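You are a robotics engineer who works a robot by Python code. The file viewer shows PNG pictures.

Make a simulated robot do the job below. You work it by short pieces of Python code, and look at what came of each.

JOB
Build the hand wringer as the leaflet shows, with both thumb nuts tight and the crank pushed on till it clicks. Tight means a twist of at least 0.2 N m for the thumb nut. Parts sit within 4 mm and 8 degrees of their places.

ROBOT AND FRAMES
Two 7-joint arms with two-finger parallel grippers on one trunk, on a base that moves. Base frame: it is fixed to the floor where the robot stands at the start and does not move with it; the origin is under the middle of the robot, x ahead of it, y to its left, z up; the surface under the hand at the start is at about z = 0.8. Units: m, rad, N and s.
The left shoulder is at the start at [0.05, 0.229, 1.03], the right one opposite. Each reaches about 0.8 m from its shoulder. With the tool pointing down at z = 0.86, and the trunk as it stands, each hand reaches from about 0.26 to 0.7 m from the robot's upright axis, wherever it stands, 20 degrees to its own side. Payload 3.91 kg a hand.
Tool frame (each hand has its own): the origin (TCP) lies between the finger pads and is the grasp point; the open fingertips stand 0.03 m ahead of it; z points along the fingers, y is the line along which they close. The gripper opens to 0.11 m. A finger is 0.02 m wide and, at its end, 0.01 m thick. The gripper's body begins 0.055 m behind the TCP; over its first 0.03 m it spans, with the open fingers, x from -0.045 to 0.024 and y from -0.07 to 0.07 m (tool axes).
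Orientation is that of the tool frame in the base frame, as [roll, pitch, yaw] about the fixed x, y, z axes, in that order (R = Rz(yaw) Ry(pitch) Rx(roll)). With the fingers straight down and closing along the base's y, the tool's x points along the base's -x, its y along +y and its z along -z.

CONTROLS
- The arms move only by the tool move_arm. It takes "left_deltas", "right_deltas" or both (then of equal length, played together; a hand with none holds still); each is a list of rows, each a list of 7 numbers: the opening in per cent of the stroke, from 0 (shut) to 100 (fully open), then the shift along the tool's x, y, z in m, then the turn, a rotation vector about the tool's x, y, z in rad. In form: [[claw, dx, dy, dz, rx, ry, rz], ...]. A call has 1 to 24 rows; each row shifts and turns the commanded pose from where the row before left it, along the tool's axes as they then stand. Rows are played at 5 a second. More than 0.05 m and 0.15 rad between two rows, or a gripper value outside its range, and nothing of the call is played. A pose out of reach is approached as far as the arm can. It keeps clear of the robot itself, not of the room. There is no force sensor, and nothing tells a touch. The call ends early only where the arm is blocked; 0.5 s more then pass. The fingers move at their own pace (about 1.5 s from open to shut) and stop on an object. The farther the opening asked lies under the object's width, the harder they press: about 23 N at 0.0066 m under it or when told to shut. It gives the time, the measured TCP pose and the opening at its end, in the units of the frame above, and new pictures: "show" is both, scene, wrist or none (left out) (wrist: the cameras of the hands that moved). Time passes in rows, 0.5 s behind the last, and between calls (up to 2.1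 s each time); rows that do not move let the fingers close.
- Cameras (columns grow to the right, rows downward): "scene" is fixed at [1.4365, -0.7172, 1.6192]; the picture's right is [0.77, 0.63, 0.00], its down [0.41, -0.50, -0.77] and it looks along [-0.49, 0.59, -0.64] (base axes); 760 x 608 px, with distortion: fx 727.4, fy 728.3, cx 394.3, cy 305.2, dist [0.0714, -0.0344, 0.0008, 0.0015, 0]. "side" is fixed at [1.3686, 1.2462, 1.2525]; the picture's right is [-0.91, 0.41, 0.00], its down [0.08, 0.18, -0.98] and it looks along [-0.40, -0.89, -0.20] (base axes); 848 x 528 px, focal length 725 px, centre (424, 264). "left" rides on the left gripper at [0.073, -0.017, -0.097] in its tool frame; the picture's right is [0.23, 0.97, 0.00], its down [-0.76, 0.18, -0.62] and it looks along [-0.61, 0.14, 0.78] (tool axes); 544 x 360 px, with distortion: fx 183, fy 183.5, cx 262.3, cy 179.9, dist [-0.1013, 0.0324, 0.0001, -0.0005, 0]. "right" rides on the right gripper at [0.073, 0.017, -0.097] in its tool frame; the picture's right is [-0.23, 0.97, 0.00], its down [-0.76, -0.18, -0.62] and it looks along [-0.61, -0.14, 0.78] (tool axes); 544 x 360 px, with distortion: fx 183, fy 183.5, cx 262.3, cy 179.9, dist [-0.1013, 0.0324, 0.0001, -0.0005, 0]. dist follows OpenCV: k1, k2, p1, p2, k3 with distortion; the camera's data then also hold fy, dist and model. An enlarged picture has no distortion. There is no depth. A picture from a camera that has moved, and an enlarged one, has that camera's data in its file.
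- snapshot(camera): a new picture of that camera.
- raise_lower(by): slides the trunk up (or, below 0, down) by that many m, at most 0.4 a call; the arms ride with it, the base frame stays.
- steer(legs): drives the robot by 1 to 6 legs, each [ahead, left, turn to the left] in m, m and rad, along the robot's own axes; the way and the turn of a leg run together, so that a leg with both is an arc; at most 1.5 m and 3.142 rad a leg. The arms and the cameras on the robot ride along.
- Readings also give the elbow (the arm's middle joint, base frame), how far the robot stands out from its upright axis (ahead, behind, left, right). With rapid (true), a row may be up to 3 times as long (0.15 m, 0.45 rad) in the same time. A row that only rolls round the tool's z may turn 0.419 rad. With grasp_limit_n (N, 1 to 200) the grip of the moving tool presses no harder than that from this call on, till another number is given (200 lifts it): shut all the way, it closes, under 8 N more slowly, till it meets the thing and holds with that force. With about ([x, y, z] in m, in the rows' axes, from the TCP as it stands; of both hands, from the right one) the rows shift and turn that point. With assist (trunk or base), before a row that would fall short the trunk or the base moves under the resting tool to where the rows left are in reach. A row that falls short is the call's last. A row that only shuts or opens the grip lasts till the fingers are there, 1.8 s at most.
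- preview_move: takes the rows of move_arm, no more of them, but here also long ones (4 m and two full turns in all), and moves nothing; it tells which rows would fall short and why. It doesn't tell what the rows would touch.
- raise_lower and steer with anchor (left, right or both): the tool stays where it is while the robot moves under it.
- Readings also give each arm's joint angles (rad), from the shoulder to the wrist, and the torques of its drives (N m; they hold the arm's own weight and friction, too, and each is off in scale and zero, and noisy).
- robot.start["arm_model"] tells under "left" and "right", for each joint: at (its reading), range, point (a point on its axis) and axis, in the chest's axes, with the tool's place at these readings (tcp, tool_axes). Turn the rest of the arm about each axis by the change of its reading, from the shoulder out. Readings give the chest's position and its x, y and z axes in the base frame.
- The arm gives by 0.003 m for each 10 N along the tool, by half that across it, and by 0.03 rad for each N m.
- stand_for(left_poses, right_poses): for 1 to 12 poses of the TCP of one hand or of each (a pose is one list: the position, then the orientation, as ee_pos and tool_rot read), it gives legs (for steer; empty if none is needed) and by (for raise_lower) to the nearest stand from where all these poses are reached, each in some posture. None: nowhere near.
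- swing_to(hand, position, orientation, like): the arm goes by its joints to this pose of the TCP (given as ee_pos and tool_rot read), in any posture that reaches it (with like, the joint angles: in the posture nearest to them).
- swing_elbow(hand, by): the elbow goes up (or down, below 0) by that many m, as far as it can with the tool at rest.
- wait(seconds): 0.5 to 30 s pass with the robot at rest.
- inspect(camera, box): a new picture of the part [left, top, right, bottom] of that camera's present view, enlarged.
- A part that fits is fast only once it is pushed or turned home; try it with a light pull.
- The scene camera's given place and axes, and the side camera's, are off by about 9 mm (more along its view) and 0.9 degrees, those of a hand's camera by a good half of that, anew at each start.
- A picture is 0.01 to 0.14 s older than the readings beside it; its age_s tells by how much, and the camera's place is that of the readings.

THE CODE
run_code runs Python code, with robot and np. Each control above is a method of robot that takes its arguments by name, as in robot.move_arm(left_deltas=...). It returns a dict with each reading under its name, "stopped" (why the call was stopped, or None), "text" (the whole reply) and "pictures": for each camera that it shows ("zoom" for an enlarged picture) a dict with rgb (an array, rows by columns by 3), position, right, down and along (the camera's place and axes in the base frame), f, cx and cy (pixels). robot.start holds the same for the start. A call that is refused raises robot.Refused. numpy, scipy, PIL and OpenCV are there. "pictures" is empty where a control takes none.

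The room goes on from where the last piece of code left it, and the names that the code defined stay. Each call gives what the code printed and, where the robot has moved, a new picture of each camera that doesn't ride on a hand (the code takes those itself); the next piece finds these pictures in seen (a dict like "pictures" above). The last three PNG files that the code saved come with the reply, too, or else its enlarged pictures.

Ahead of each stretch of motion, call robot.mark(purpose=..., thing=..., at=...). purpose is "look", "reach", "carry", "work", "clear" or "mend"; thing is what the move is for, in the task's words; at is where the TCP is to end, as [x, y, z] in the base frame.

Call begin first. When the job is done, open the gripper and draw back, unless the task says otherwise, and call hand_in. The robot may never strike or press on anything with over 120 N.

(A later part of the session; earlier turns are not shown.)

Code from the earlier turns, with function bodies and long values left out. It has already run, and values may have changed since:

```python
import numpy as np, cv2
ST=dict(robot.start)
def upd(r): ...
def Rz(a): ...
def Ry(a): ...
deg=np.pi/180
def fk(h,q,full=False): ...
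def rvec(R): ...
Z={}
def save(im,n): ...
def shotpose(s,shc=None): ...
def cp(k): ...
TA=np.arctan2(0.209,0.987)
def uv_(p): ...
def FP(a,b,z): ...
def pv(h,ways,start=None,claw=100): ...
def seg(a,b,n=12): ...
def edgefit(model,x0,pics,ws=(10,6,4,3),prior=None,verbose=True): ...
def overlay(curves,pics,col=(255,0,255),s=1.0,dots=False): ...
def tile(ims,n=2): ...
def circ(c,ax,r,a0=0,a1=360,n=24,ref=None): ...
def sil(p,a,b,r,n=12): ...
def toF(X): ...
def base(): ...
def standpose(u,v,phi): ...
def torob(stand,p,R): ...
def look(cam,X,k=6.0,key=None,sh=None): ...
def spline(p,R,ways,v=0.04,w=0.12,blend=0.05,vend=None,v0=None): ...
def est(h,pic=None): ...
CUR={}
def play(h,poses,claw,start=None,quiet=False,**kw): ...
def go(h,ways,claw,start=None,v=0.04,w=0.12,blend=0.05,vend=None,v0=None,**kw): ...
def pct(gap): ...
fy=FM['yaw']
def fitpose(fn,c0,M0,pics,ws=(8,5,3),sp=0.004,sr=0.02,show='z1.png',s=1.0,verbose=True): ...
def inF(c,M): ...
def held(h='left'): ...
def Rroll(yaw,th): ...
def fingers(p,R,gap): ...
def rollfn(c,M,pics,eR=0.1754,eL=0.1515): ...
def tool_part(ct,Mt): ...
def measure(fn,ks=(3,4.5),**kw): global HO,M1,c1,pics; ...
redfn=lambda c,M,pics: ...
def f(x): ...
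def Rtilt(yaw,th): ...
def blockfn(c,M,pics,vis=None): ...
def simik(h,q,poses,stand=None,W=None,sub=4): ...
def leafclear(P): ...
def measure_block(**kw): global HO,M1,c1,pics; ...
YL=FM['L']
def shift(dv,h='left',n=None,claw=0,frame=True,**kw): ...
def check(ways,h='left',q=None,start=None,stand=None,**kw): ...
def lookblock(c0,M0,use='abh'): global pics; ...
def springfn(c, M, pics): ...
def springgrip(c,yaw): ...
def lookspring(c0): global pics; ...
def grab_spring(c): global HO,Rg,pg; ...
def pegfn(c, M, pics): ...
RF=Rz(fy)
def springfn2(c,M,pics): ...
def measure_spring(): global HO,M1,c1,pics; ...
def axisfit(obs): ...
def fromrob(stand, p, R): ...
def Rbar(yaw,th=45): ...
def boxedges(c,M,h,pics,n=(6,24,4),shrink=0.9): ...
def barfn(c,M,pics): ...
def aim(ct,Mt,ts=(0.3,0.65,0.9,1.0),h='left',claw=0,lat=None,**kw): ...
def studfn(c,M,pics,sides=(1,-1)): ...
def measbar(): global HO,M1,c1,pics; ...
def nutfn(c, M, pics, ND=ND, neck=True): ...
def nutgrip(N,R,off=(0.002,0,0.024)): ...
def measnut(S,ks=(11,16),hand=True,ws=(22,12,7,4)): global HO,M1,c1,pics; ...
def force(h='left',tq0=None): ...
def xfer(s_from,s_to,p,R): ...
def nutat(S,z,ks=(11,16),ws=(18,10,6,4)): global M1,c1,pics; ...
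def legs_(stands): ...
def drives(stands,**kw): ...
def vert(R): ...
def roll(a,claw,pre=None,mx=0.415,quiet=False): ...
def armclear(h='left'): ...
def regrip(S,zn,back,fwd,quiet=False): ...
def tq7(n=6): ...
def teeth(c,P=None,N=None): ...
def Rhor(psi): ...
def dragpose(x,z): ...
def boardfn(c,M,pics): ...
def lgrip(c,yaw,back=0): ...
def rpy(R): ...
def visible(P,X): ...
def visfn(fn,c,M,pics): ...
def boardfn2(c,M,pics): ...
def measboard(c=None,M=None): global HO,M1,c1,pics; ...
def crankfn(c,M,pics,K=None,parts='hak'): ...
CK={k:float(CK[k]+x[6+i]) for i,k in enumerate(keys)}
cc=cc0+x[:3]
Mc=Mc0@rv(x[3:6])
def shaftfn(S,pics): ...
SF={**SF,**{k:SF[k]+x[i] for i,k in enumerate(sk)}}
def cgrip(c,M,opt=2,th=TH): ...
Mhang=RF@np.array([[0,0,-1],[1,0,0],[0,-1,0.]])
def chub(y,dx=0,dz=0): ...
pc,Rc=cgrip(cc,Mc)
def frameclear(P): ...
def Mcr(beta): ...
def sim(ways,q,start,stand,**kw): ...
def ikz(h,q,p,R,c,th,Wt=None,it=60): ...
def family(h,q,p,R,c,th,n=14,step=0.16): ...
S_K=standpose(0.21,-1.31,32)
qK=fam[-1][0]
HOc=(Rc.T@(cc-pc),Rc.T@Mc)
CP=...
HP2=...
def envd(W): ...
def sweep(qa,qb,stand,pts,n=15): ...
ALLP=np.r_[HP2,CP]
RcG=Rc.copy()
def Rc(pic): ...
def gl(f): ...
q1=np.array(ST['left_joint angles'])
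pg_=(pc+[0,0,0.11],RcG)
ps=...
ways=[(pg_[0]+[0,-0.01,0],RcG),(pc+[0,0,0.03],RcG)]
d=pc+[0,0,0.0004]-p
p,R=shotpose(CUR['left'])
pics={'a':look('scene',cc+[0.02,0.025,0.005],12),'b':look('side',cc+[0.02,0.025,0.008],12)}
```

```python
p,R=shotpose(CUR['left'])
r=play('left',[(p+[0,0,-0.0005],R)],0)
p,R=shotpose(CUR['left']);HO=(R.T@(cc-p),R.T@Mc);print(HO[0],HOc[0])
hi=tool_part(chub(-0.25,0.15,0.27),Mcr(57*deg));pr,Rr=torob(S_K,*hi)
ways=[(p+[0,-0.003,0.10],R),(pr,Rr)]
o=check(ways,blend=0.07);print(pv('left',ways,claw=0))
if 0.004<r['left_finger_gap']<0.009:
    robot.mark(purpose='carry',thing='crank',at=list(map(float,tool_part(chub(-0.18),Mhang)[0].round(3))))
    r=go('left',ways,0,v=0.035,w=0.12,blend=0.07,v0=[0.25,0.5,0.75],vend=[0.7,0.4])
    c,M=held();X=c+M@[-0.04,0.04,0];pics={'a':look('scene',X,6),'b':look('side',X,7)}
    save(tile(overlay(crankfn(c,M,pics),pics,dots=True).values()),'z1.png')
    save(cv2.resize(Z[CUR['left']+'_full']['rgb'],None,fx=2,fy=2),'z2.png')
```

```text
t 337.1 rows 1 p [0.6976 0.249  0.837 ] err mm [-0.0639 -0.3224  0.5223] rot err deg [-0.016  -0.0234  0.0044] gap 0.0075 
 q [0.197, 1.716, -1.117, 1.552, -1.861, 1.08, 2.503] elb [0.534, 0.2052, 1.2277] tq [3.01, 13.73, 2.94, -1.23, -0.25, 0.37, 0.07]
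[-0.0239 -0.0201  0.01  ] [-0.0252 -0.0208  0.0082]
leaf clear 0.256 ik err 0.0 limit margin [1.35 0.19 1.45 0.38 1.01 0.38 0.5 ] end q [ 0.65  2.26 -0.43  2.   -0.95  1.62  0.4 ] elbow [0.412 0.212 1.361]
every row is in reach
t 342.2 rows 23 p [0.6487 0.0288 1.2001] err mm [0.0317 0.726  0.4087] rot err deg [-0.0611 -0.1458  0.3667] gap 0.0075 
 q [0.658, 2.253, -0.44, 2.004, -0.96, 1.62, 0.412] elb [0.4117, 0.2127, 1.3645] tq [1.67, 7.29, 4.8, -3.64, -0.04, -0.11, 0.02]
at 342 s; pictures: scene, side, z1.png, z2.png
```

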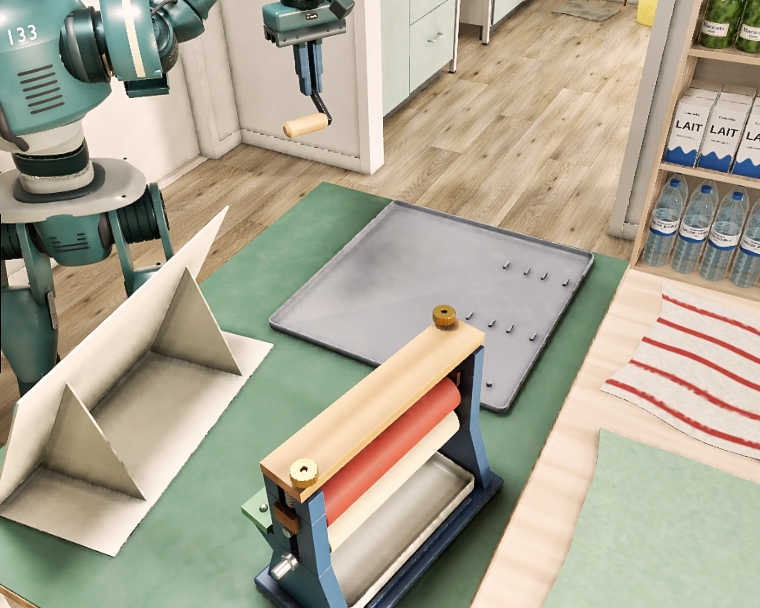

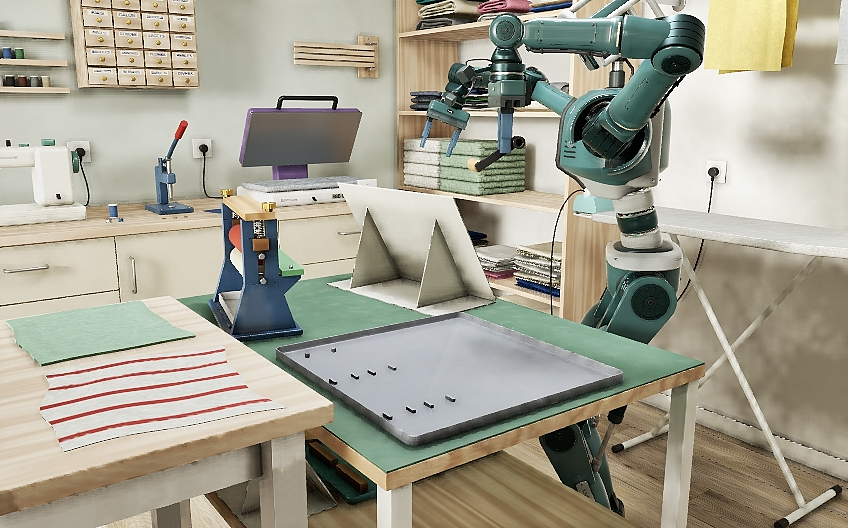

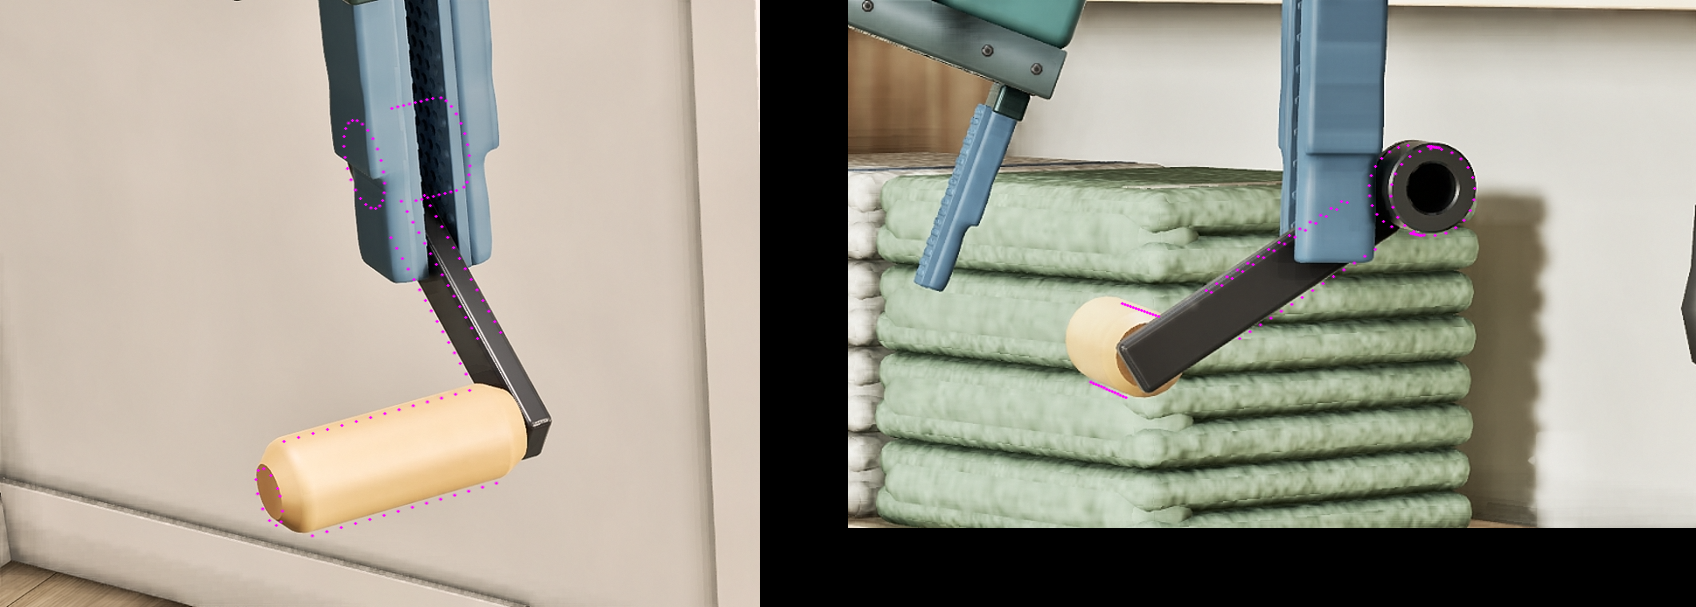

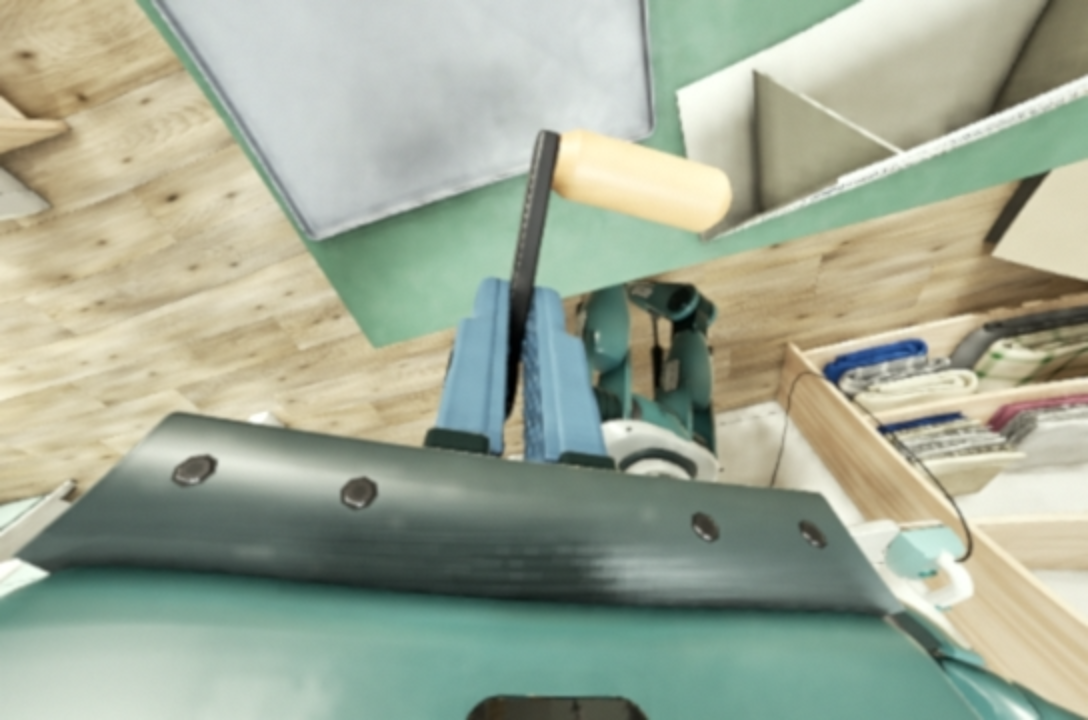

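```python
c,M=held()
pics['b2']=look('side',c,24)
def crankfn2(c,M,pics):
    o=crankfn(c,M,{'a':pics['a']},parts='ak')+crankfn(c,M,{'b':pics['b']},parts='ak')
    o.append(('b2',circ(c,M[:,0],CK['r']-0.0005,0,350,36,M[:,1])))
    return o
c1,M1=fitpose(crankfn2,c,M,pics,ws=(14,9,6,4),sp=0.002,sr=0.02,show=None)
p,R=shotpose(CUR['left']);HO=(R.T@(c1-p),R.T@M1);print(HO[0],rvec(HOc[1].T@HO[1])/deg)
ex=[('b2',circ(c1,M1[:,0],rr,0,350,24,M1[:,1])) for rr in(0.006,0.0075)]
save(tile(overlay(crankfn2(c1,M1,pics)+ex,pics,dots=True).values()),'z1.png')
L=[standpose(-0.335,-1.15,45),standpose(-0.15,-1.345,34),standpose(0.20,-1.322,32)]
print(legs_(L),(CP@R.T+p)[:,2].min())
r=drives(L)
```

```text
fit [-0.0003  0.0003  0.0015  0.0027  0.0042 -0.0025] 
 mad 0.51 n 178 sd [0.0953 0.1151 0.0687 2.5499 3.2777 1.6531]
[-0.0242 -0.0203  0.0085] [ 0.3504  0.0772 -0.2603]
[[0.48568141269249393, -0.5076498496425622, 0.057773542617019835], [0.2671959659430374, -0.03284273898023606, 0.1919862177193763], [0.28102226813795356, 0.20992374289383103, 0.03490658503988664]] 1.1292389089309482
steer: None dt 8.7
stand u,v [ 0.2052 -1.3149] phi 30.67 z 1.2001
at 351 s; pictures: scene, side, z1.png
```

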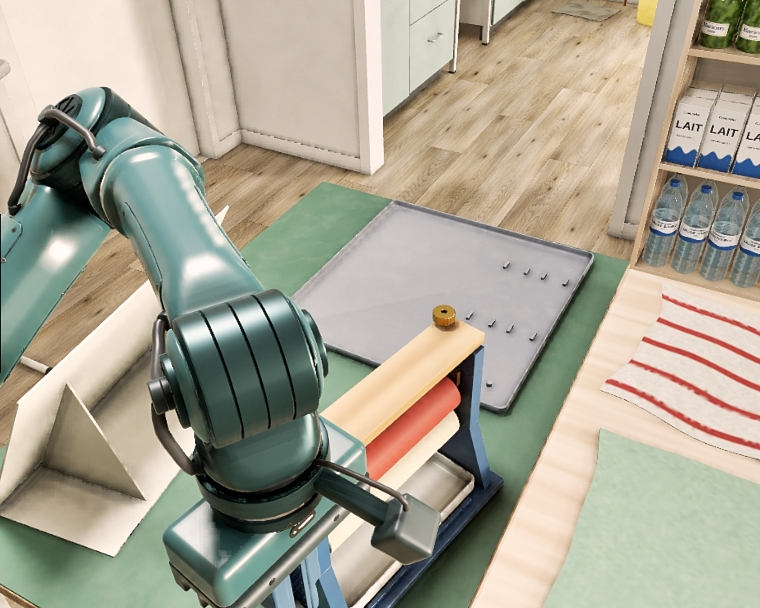

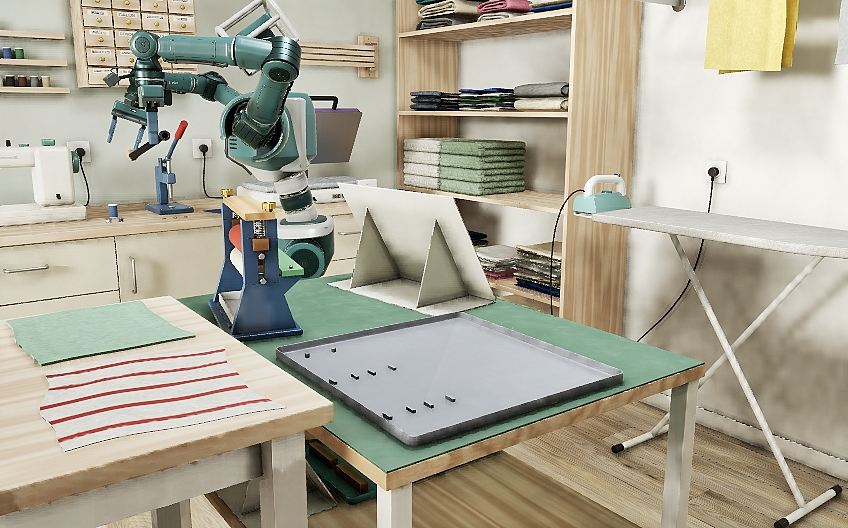

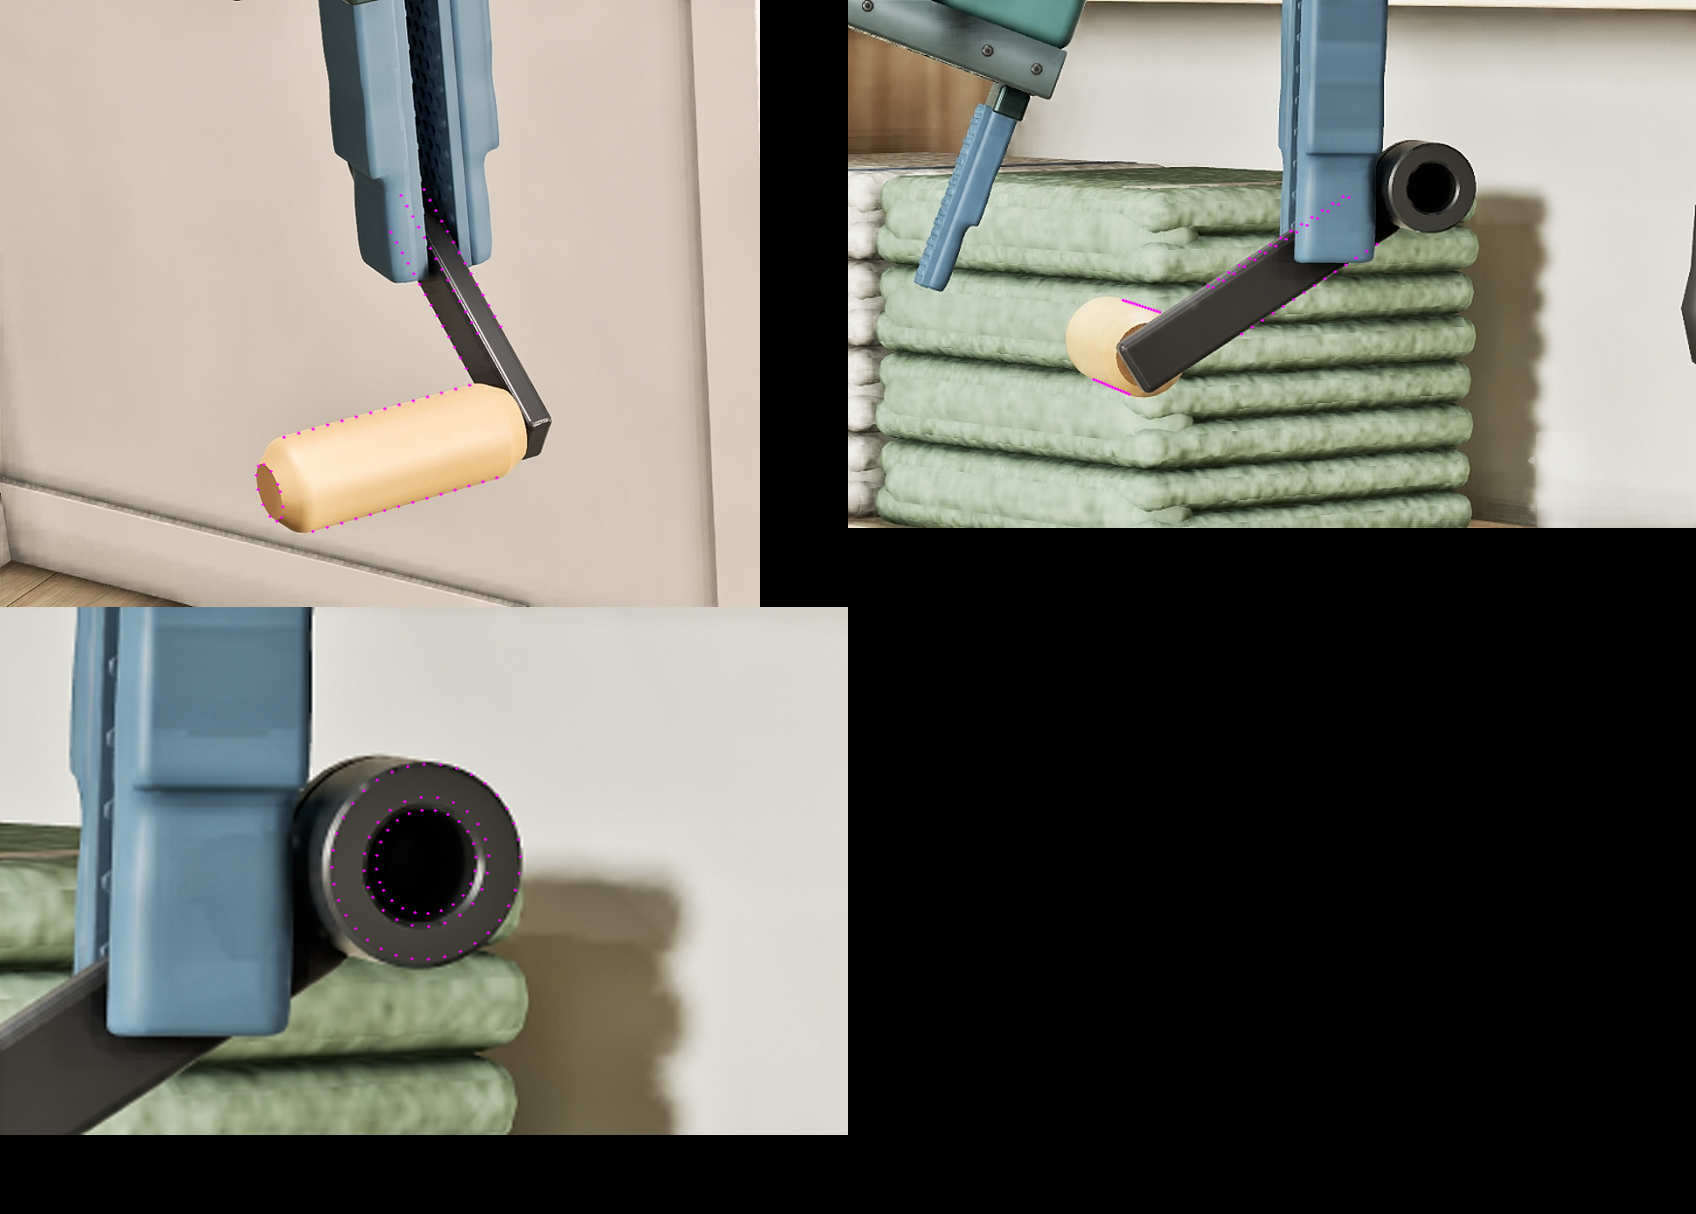

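```python
HO=(np.array([-0.0241,-0.0205,0.0098]),HO[1])
pre=tool_part(chub(-0.222,0.0,0.025),Mhang)
qe=simik('left',qK,[pre]*4)[-1][0];qh=np.array(ST['left_joint angles'])
out,ps2=sweep(qh,qe,base(),ALLP);print(qh,qe.round(2));print(out)
for a,b in ps2[::2]: print((toF(a)*1e3).round(0))
o,m_,e=sim([tool_part(chub(-0.185),Mhang),tool_part(chub(-0.148),Mhang)],qe,pre,None,blend=0.01);print(m_,e,o[-1][0].round(2),min(frameclear(a[1]) for a in o))
```

```text
[ 0.66   2.253 -0.442  2.004 -0.962  1.621  0.408] [-0.5   2.03 -0.54  1.94 -0.94  1.37  0.23]
[[0.171 0.328 0.268 0.441 0.233 0.222]
 [0.162 0.304 0.243 0.439 0.233 0.225]
 [0.154 0.28  0.219 0.436 0.233 0.228]
 [0.145 0.256 0.194 0.432 0.232 0.231]
 [0.137 0.231 0.171 0.427 0.231 0.232]
 [0.129 0.208 0.148 0.421 0.224 0.234]
 [0.122 0.184 0.128 0.413 0.214 0.235]
 [0.116 0.161 0.113 0.404 0.203 0.235]
 [0.108 0.139 0.101 0.394 0.191 0.236]
 [0.1   0.119 0.094 0.381 0.178 0.236]
 [0.086 0.1   0.098 0.367 0.165 0.236]
 [0.071 0.084 0.102 0.351 0.151 0.236]
 [0.058 0.069 0.077 0.334 0.136 0.236]
 [0.05  0.057 0.056 0.315 0.119 0.236]
 [0.037 0.047 0.049 0.293 0.103 0.236]]
[ 162. -266. 1199.]
[ 167. -270. 1156.]
[ 163. -271. 1112.]
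[ 151. -270. 1068.]
[ 130. -266. 1026.]
[ 101. -260.  988.]
[  64. -252.  956.]
[  21. -243.  930.]
[0.61 0.55 1.93 0.59 1.87 0.62 2.79] 2.10688429144388e-06 [-0.54  1.95 -0.63  1.71 -0.99  1.39  0.02] 0.071
at 351 s; pictures: none, as the robot has not moved
```

```python
r=upd(robot.swing_to(hand='left',position=[float(a) for a in pre[0]],orientation=[float(a) for a in rpy(pre[1])],like=[float(a) for a in qe]))
print(r['stopped'],r['clock'],r['left_joint angles'],r['left_elbow']);p,R=est('left');print((p-pre[0])*1e3,rvec(R@pre[1].T)/deg)
c,M=held();inF(c,M@Mhang.T@RF)
pics={'a':look('scene',FP(0,-0.215,0.915),5.5),'b':look('side',FP(0.05,-0.23,0.9),6)}
save(tile(overlay(crankfn(c,M,pics)+shaftfn(SF,{'a':pics['a']})+fingers(p,R,0.0075),pics,dots=True).values()),'z1.png')
save(cv2.resize(Z[CUR['left']+'_full']['rgb'],None,fx=2,fy=2),'z2.png')
```

```text
None 353.6 [-0.478, 2.002, -0.546, 1.941, -0.967, 1.396, 0.253] [1.1233, -0.4943, 1.301]
[-0.3312  0.4423 -1.0824] [ 0.0343  0.0615 -0.1981]
in frame mm [  -1.  -221.5  943.7] rot deg [ 0.03  0.06 -0.2 ]
at 354 s; pictures: scene, side, z1.png, z2.png
```

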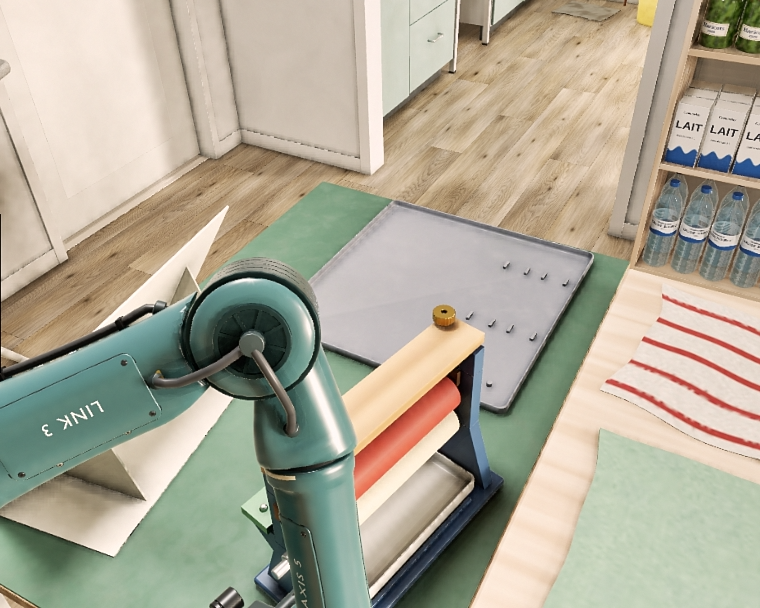

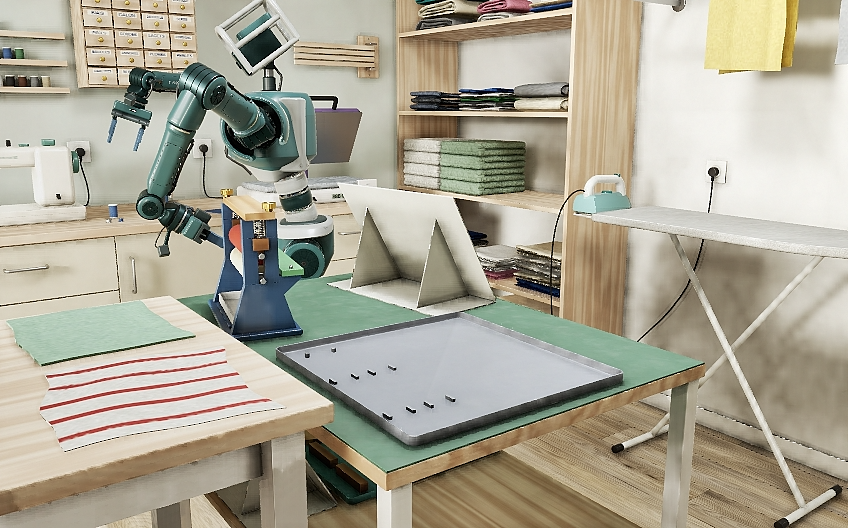

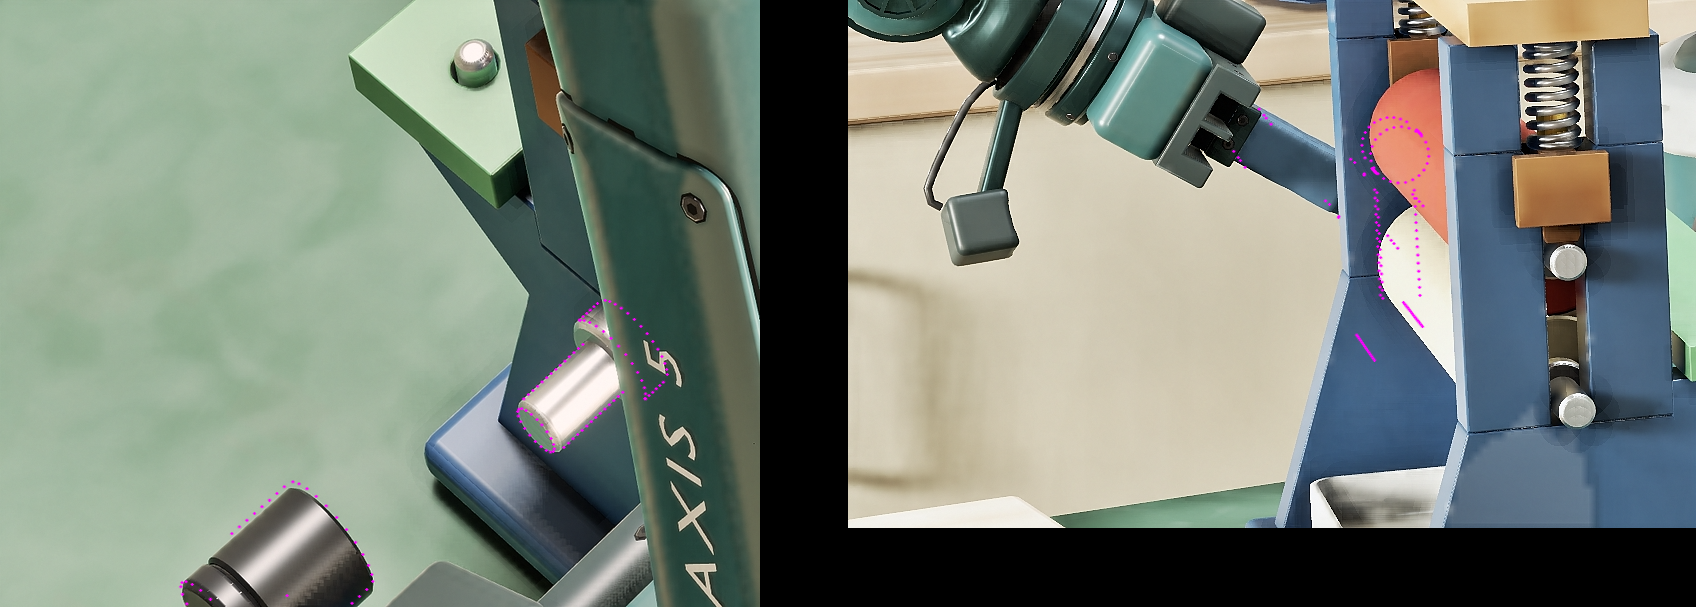

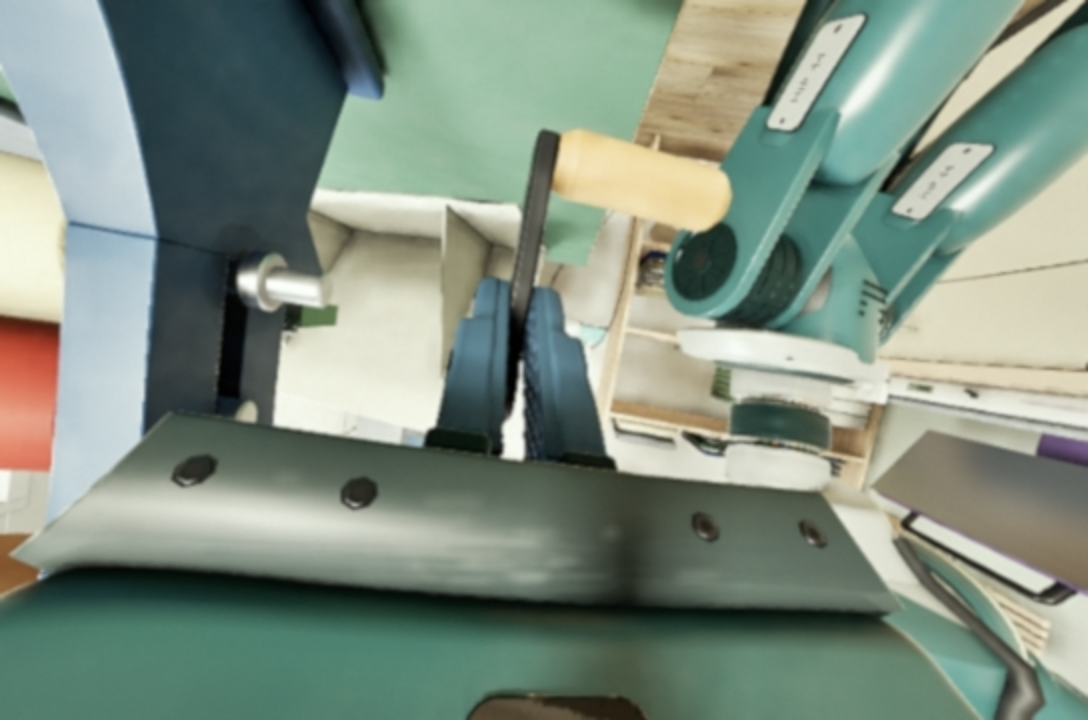

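```python
p,R=shotpose(CUR['left'])
pt,Rt=tool_part(chub(-0.182,-0.0004,0.0003),Mhang);d=Rz(-fy)@(pt-p)
ps=[(p+RF@(d*np.array([l,t,l])),Rt) for t,l in((0.15,0.3),(0.45,0.7),(0.72,0.95),(0.92,1),(1,1))]
r=play('left',ps,0);print(frameclear(fk('left',np.array(ST['left_joint angles']),True)[2]@Rz(base()[1]).T+base()[0]))
def meascrank(k=10):
    global pics
    c,M=held();inF(c,M@Mhang.T@RF);p,R=shotpose(CUR['left'])
    pics={'a':look('scene',FP(0,-0.18,0.92),k),'h':look('left',FP(0,-0.172,0.92),5,'tmpA',CUR['left']),'b':look('side',FP(0.055,-0.19,0.93),14)}
    cv=crankfn(c,M,{'a':pics['a'],'h':pics['h']},parts='ha')+shaftfn(SF,{'a':pics['a'],'h':pics['h']})+[(kk,seg(C[i],C[i+1],10)) for _,C in fingers(p,R,0.0075) for i in range(5) for kk in 'bh']
    save(tile(overlay(cv,pics,dots=True).values()),'z1.png')
meascrank()
```

```text
t 354.9 rows 5 p [ 1.0907 -0.5126  0.9053] err mm [-0.6541  0.152  -0.043 ] rot err deg [ 0.1076 -0.0424  0.3389] gap 0.0075 
 q [-0.513, 1.934, -0.585, 1.801, -1.011, 1.4, 0.15] elb [1.121, -0.4831, 1.2795] tq [4.63, 10.52, 1.61, -0.43, 0.24, 0.94, 0.05]
0.074
in frame mm [  -1.9 -182.   920. ] rot deg [ 0.11 -0.04  0.34]
at 355 s; pictures: scene, side, z1.png
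```

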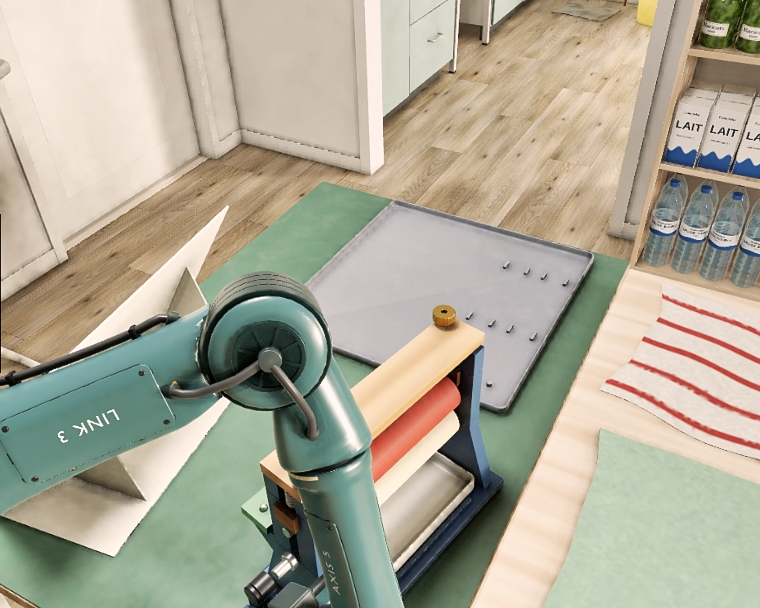

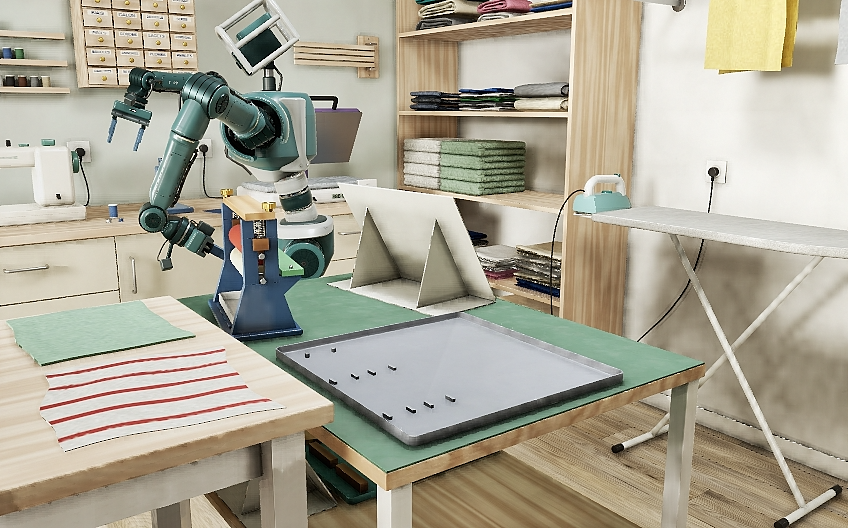

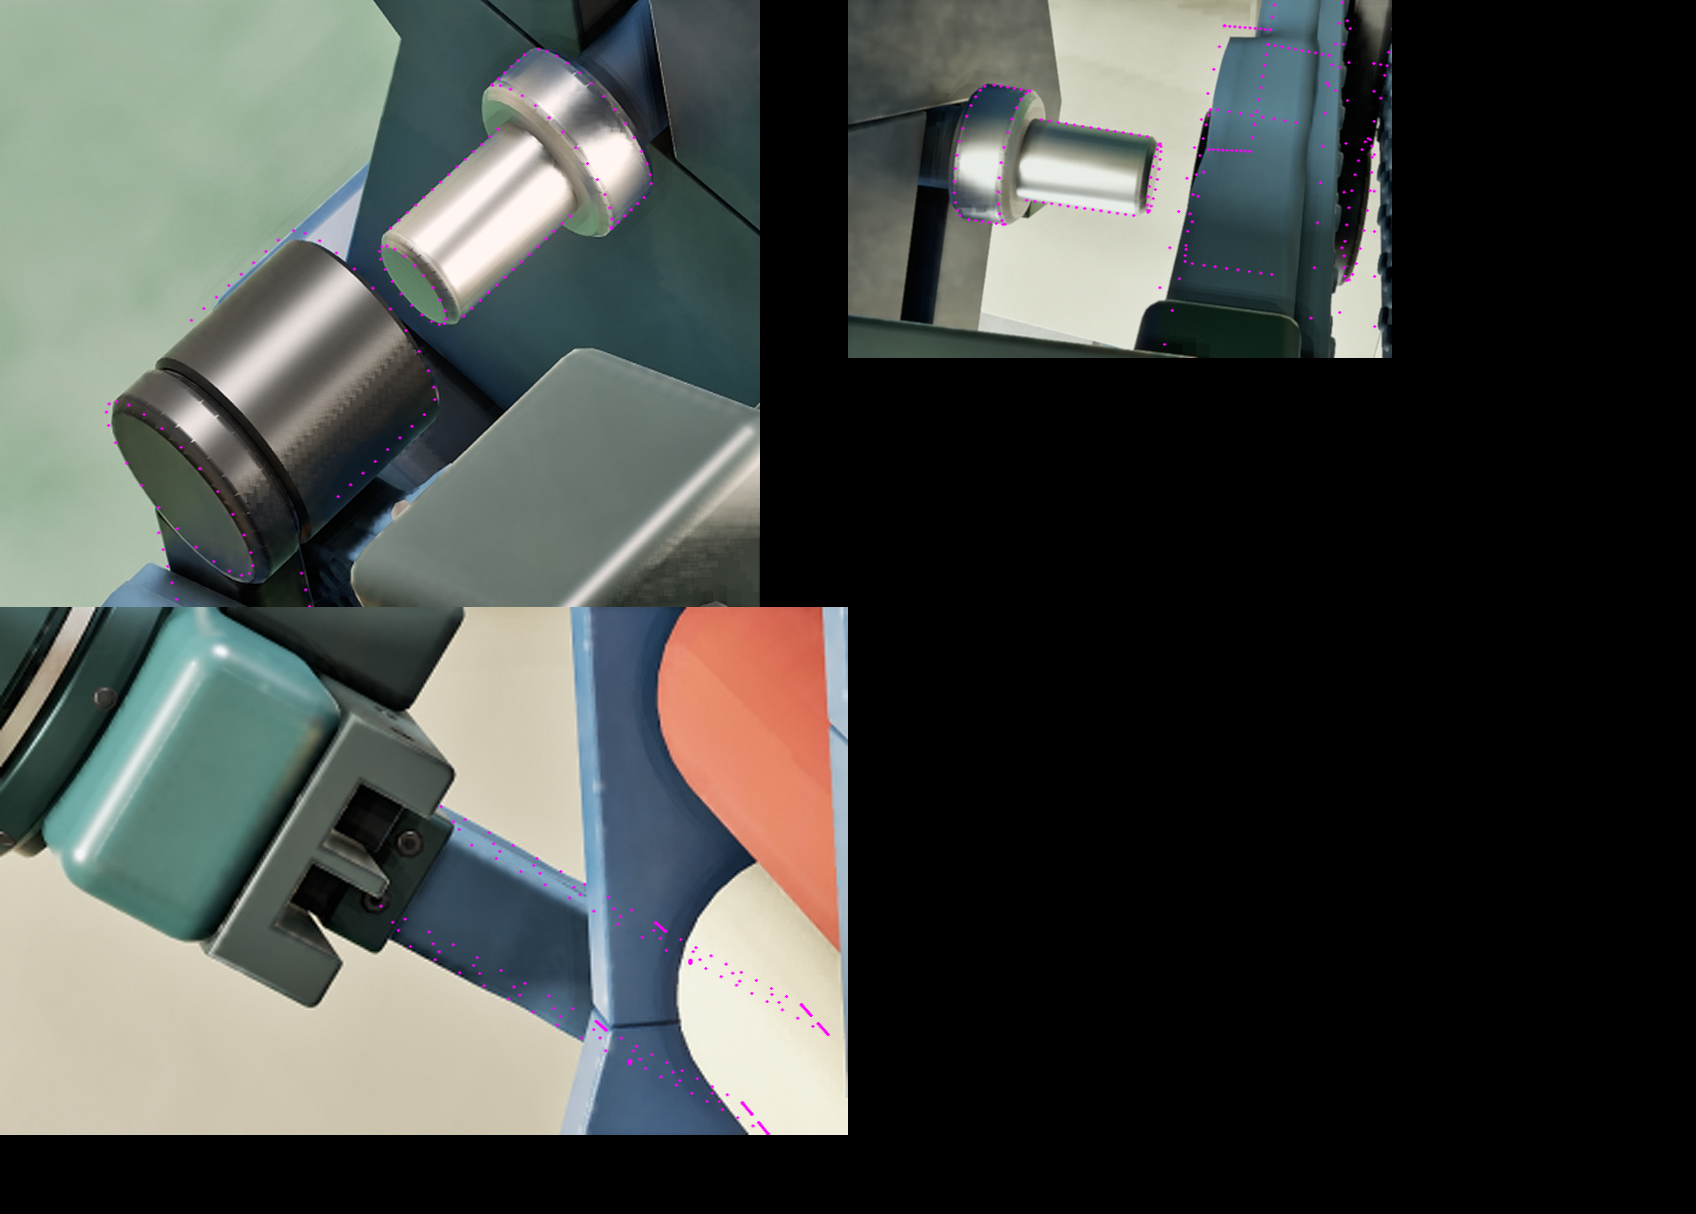

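```python
TQ0=np.array(ST['left_joint torques'])
def hubfit(show=True):
    global pics
    c,M=held();P=look('scene',FP(0,-0.168,0.92),10);pics={'a':P}
    def m(x):
        cc_=c+RF@[x[0],x[1],0];s=M[:,0];e=np.array(P['position'])-cc_
        return [('a',sil(P,cc_-s*0.001,cc_-s*0.016,CK['r'],14)[i]) for i in(0,1)]+[('a',circ(cc_,s,CK['r'],-70,70,16,e)),('a',circ(cc_-s*CK['L'],s,CK['r']-0.0006,110,250,16,e))]
    x=edgefit(m,np.zeros(2),pics,ws=(16,10,6,3),prior=lambda x:x/0.003,verbose=False);hub=toF(c)+[x[0],x[1],0]
    def m2(y):
        f=lambda yy:FP(SF['x']+y[0],yy+y[1],SF['z']);e=np.array(P['position'])-f(-0.157);ey=RF[:,1]
        return [('a',C) for C in sil(P,f(SF['yc']+0.0025),f(SF['yc2']-0.0015),SF['rc'],6)]+[('a',circ(f(SF['yc2']-0.001),ey,SF['rc'],-70,70,18,e))]
    global COLY
    y=edgefit(m2,[0,COLY],pics,ws=(16,10,6,3),prior=lambda x:x/0.004,verbose=False);COLY=y[1]
    print('hub face x,y mm',(hub[:2]*1e3).round(2),'arm says',(toF(c)*1e3).round(1),'| collar face y',round((SF['yc']+y[1])*1e3,2),'dx',round(y[0]*1e3,2),'| gap',round((SF['yc']+y[1]-hub[1])*1e3,2),'| F',(Rz(-fy)@force('left',TQ0)).round(1),'grip',ST['left_finger_gap'])
    pics['b']=look('side',FP(0,YL,0.93),10)
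    ref=[('b',seg(FP(-0.0338,YL+0.0096,0.93),FP(-0.0338,YL+0.0096,1.0))),('b',seg(FP(0.0338,YL+0.0096,0.92),FP(0.0338,YL+0.0096,1.0))),('a',seg(FP(-0.0338,-YL-0.0096,0.93),FP(-0.0338,-YL-0.0096,0.96))),('a',seg(FP(-0.03,-YL-0.0096,0.9137),FP(-0.01,-YL-0.0096,0.9137)))]
    if show: save(tile(overlay(m(x)+m2(y)+ref,pics,dots=True).values()),'z1.png')
    return hub,y
COLY=0.0
hubfit(False)
robot.mark(purpose='work',thing='crank',at=list(map(float,tool_part(chub(-0.154),Mhang)[0].round(3))))
r=shift([[0.0002,0.003,0],[0.0002,0.007,0],[0.0002,0.012,0]])
hubfit()
```

```text
hub face x,y mm [  -0.79 -182.57] arm says [  -1.9 -182.   920. ] | collar face y -157.09 dx 0.08 | gap 25.47 | F [0. 0. 0.] grip 0.0075
t 355.8 rows 3 p [ 1.091  -0.5012  0.9042] err mm [-0.2152 -0.5668 -1.1314] rot err deg [-0.0367  0.0095  0.0441] gap 0.0075 
 q [-0.51, 1.932, -0.606, 1.77, -1.011, 1.401, 0.113] elb [1.1205, -0.4835, 1.2818] tq [4.32, 9.91, 1.63, -0.88, 0.15, 1.02, 0.04]
hub face x,y mm [  -0.79 -170.86] arm says [  -1.9 -170.6  918.8] | collar face y -157.09 dx 0.07 | gap 13.77 | F [ 0.2 -0.7  2.1] grip 0.0075
at 356 s; pictures: scene, side, z1.png
```

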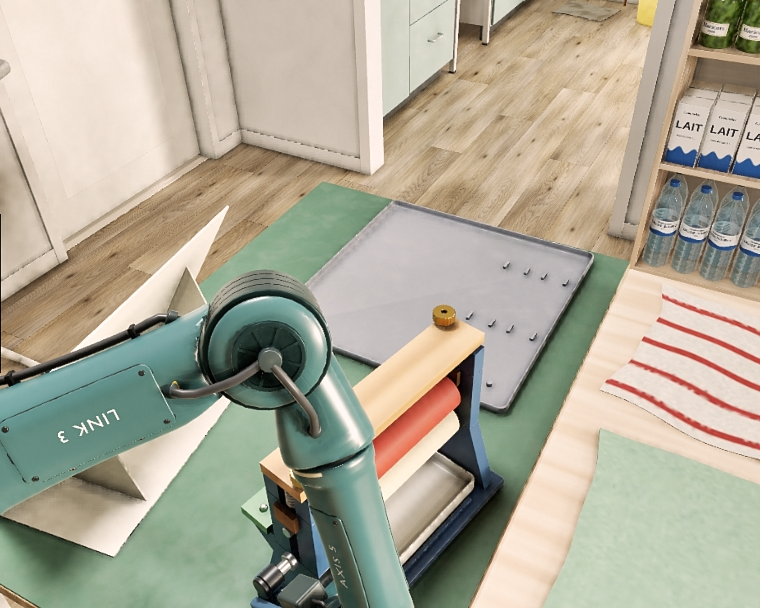

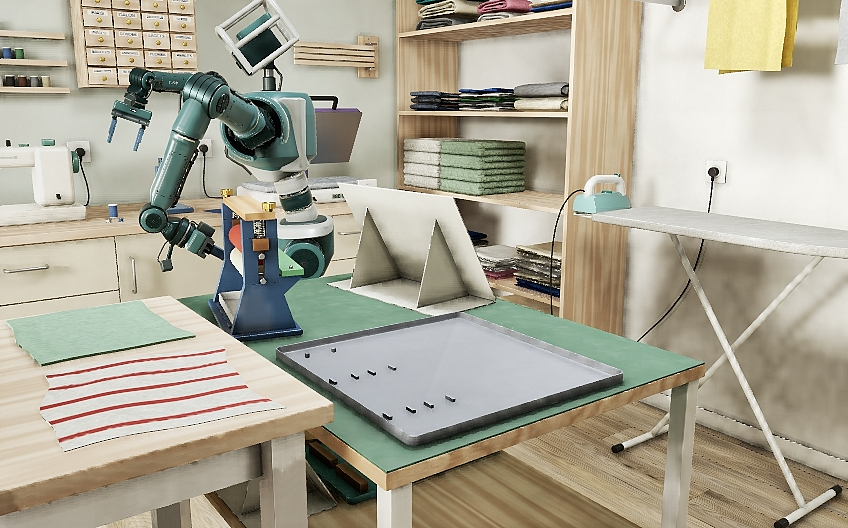

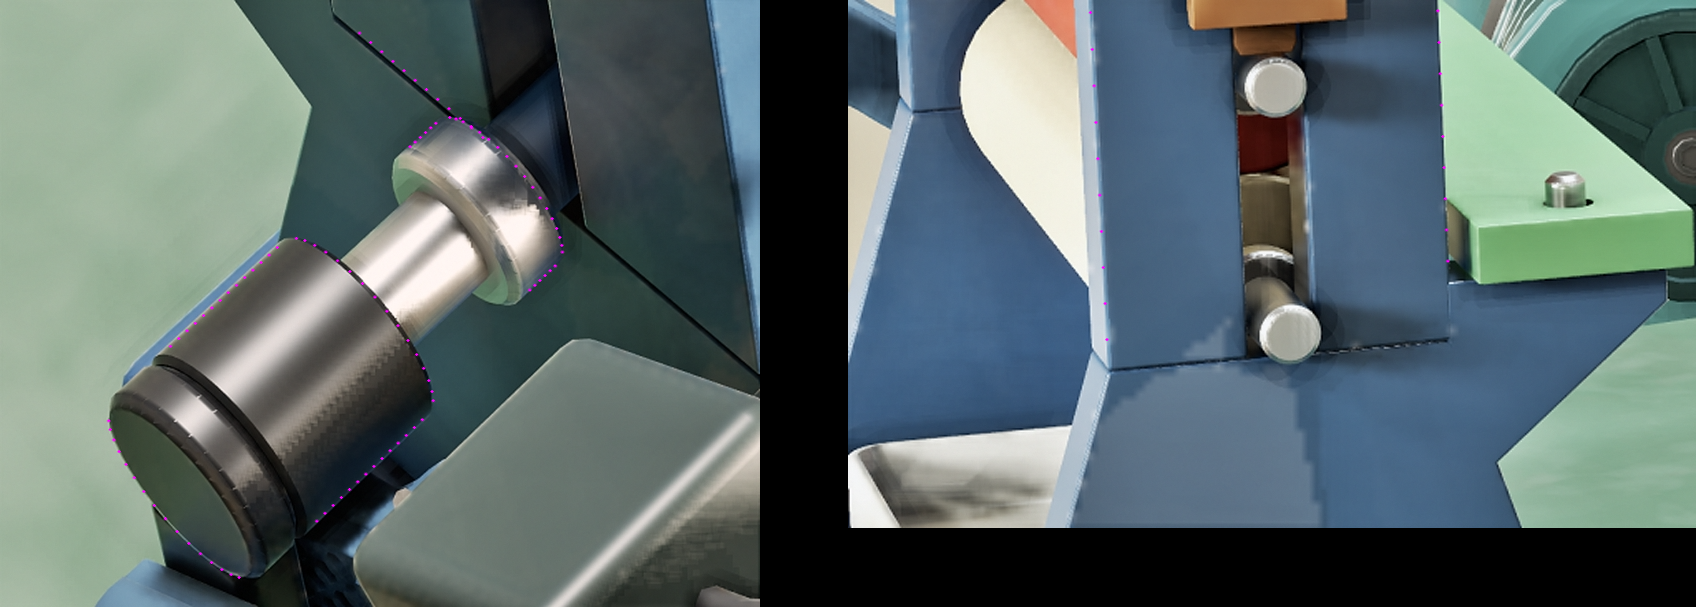

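```python
r=shift([[0,0.004,0.0002],[0,0.008,0.0002],[0,0.012,0.0002]])
hubfit()
```

```text
t 356.7 rows 3 p [ 1.0908 -0.4899  0.9051] err mm [-0.4896 -0.7154  0.683 ] rot err deg [-0.0788 -0.1122  0.0628] gap 0.0075 
 q [-0.497, 1.937, -0.639, 1.744, -1.004, 1.398, 0.073] elb [1.1186, -0.4813, 1.2823] tq [3.0, 10.76, 0.93, -0.9, -0.3, 1.68, 0.11]
hub face x,y mm [  -1.32 -159.82] arm says [  -2.4 -159.3  919.7] | collar face y -157.09 dx -0.05 | gap 2.73 | F [ 2.4 -3.  -0.8] grip 0.0075
at 357 s; pictures: scene, side, z1.png
```

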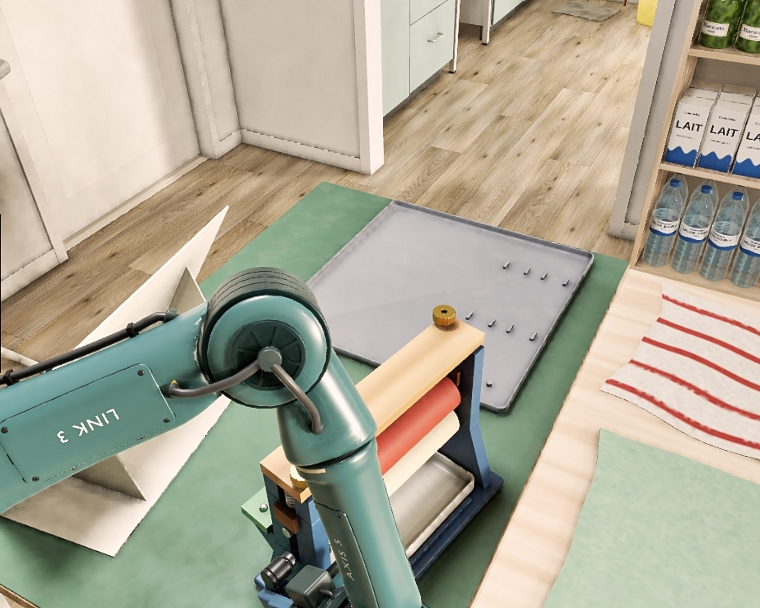

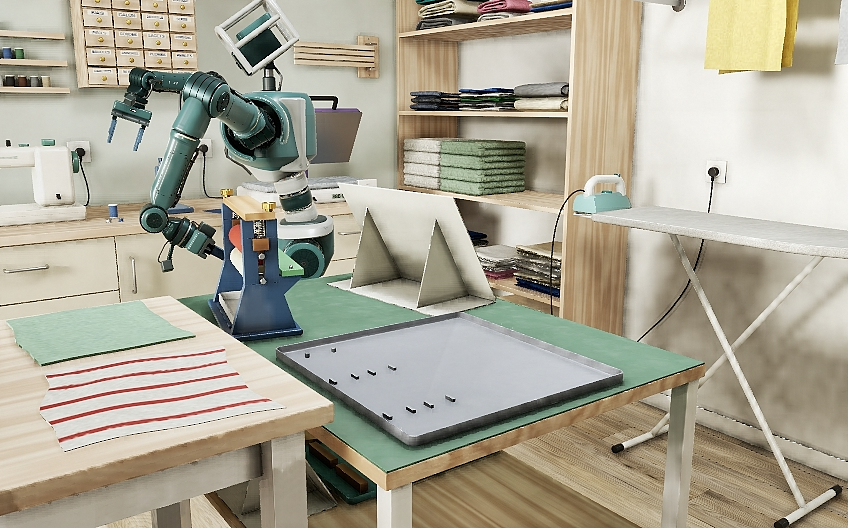

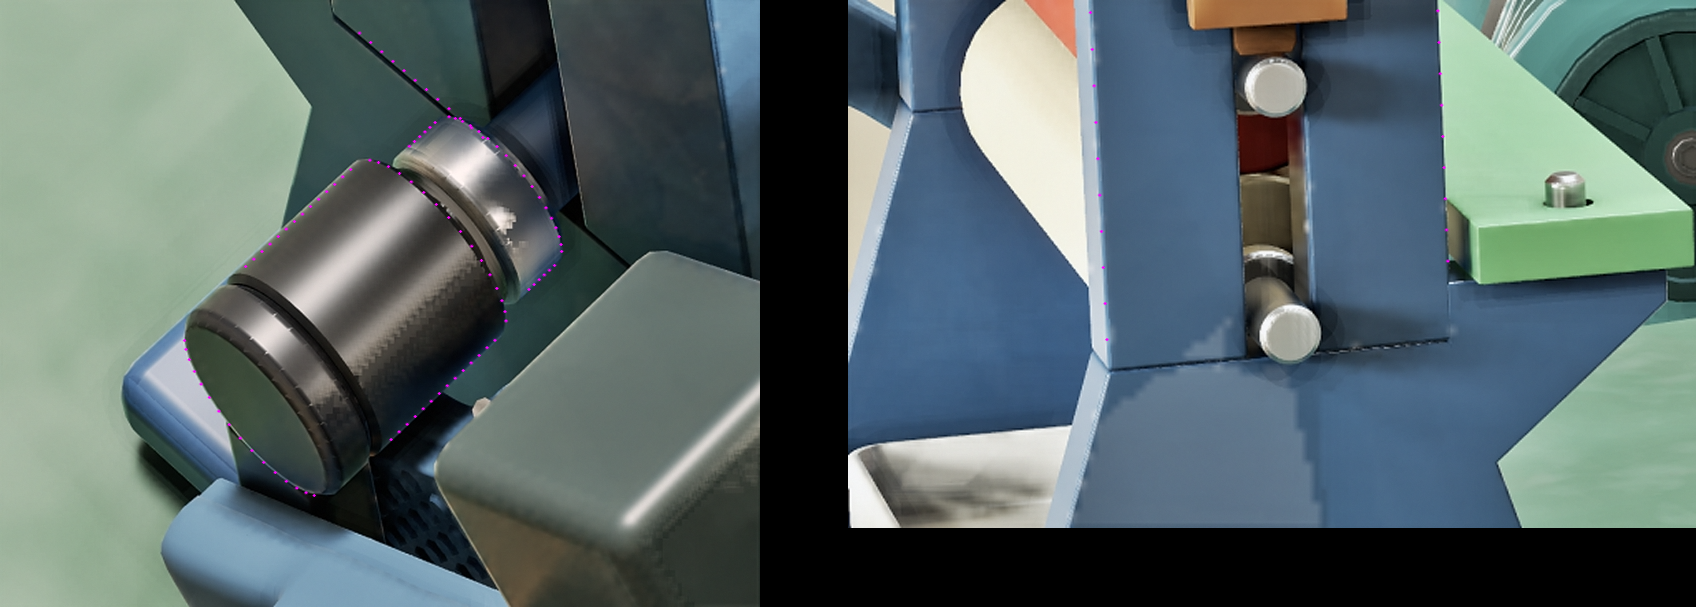

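```python
hubfit()
```

```text
hub face x,y mm [  -1.33 -159.83] arm says [  -2.4 -159.3  919.7] | collar face y -157.08 dx -0.06 | gap 2.74 | F [ 2.4 -3.  -0.8] grip 0.0075
at 357 s; pictures: z1.png
```

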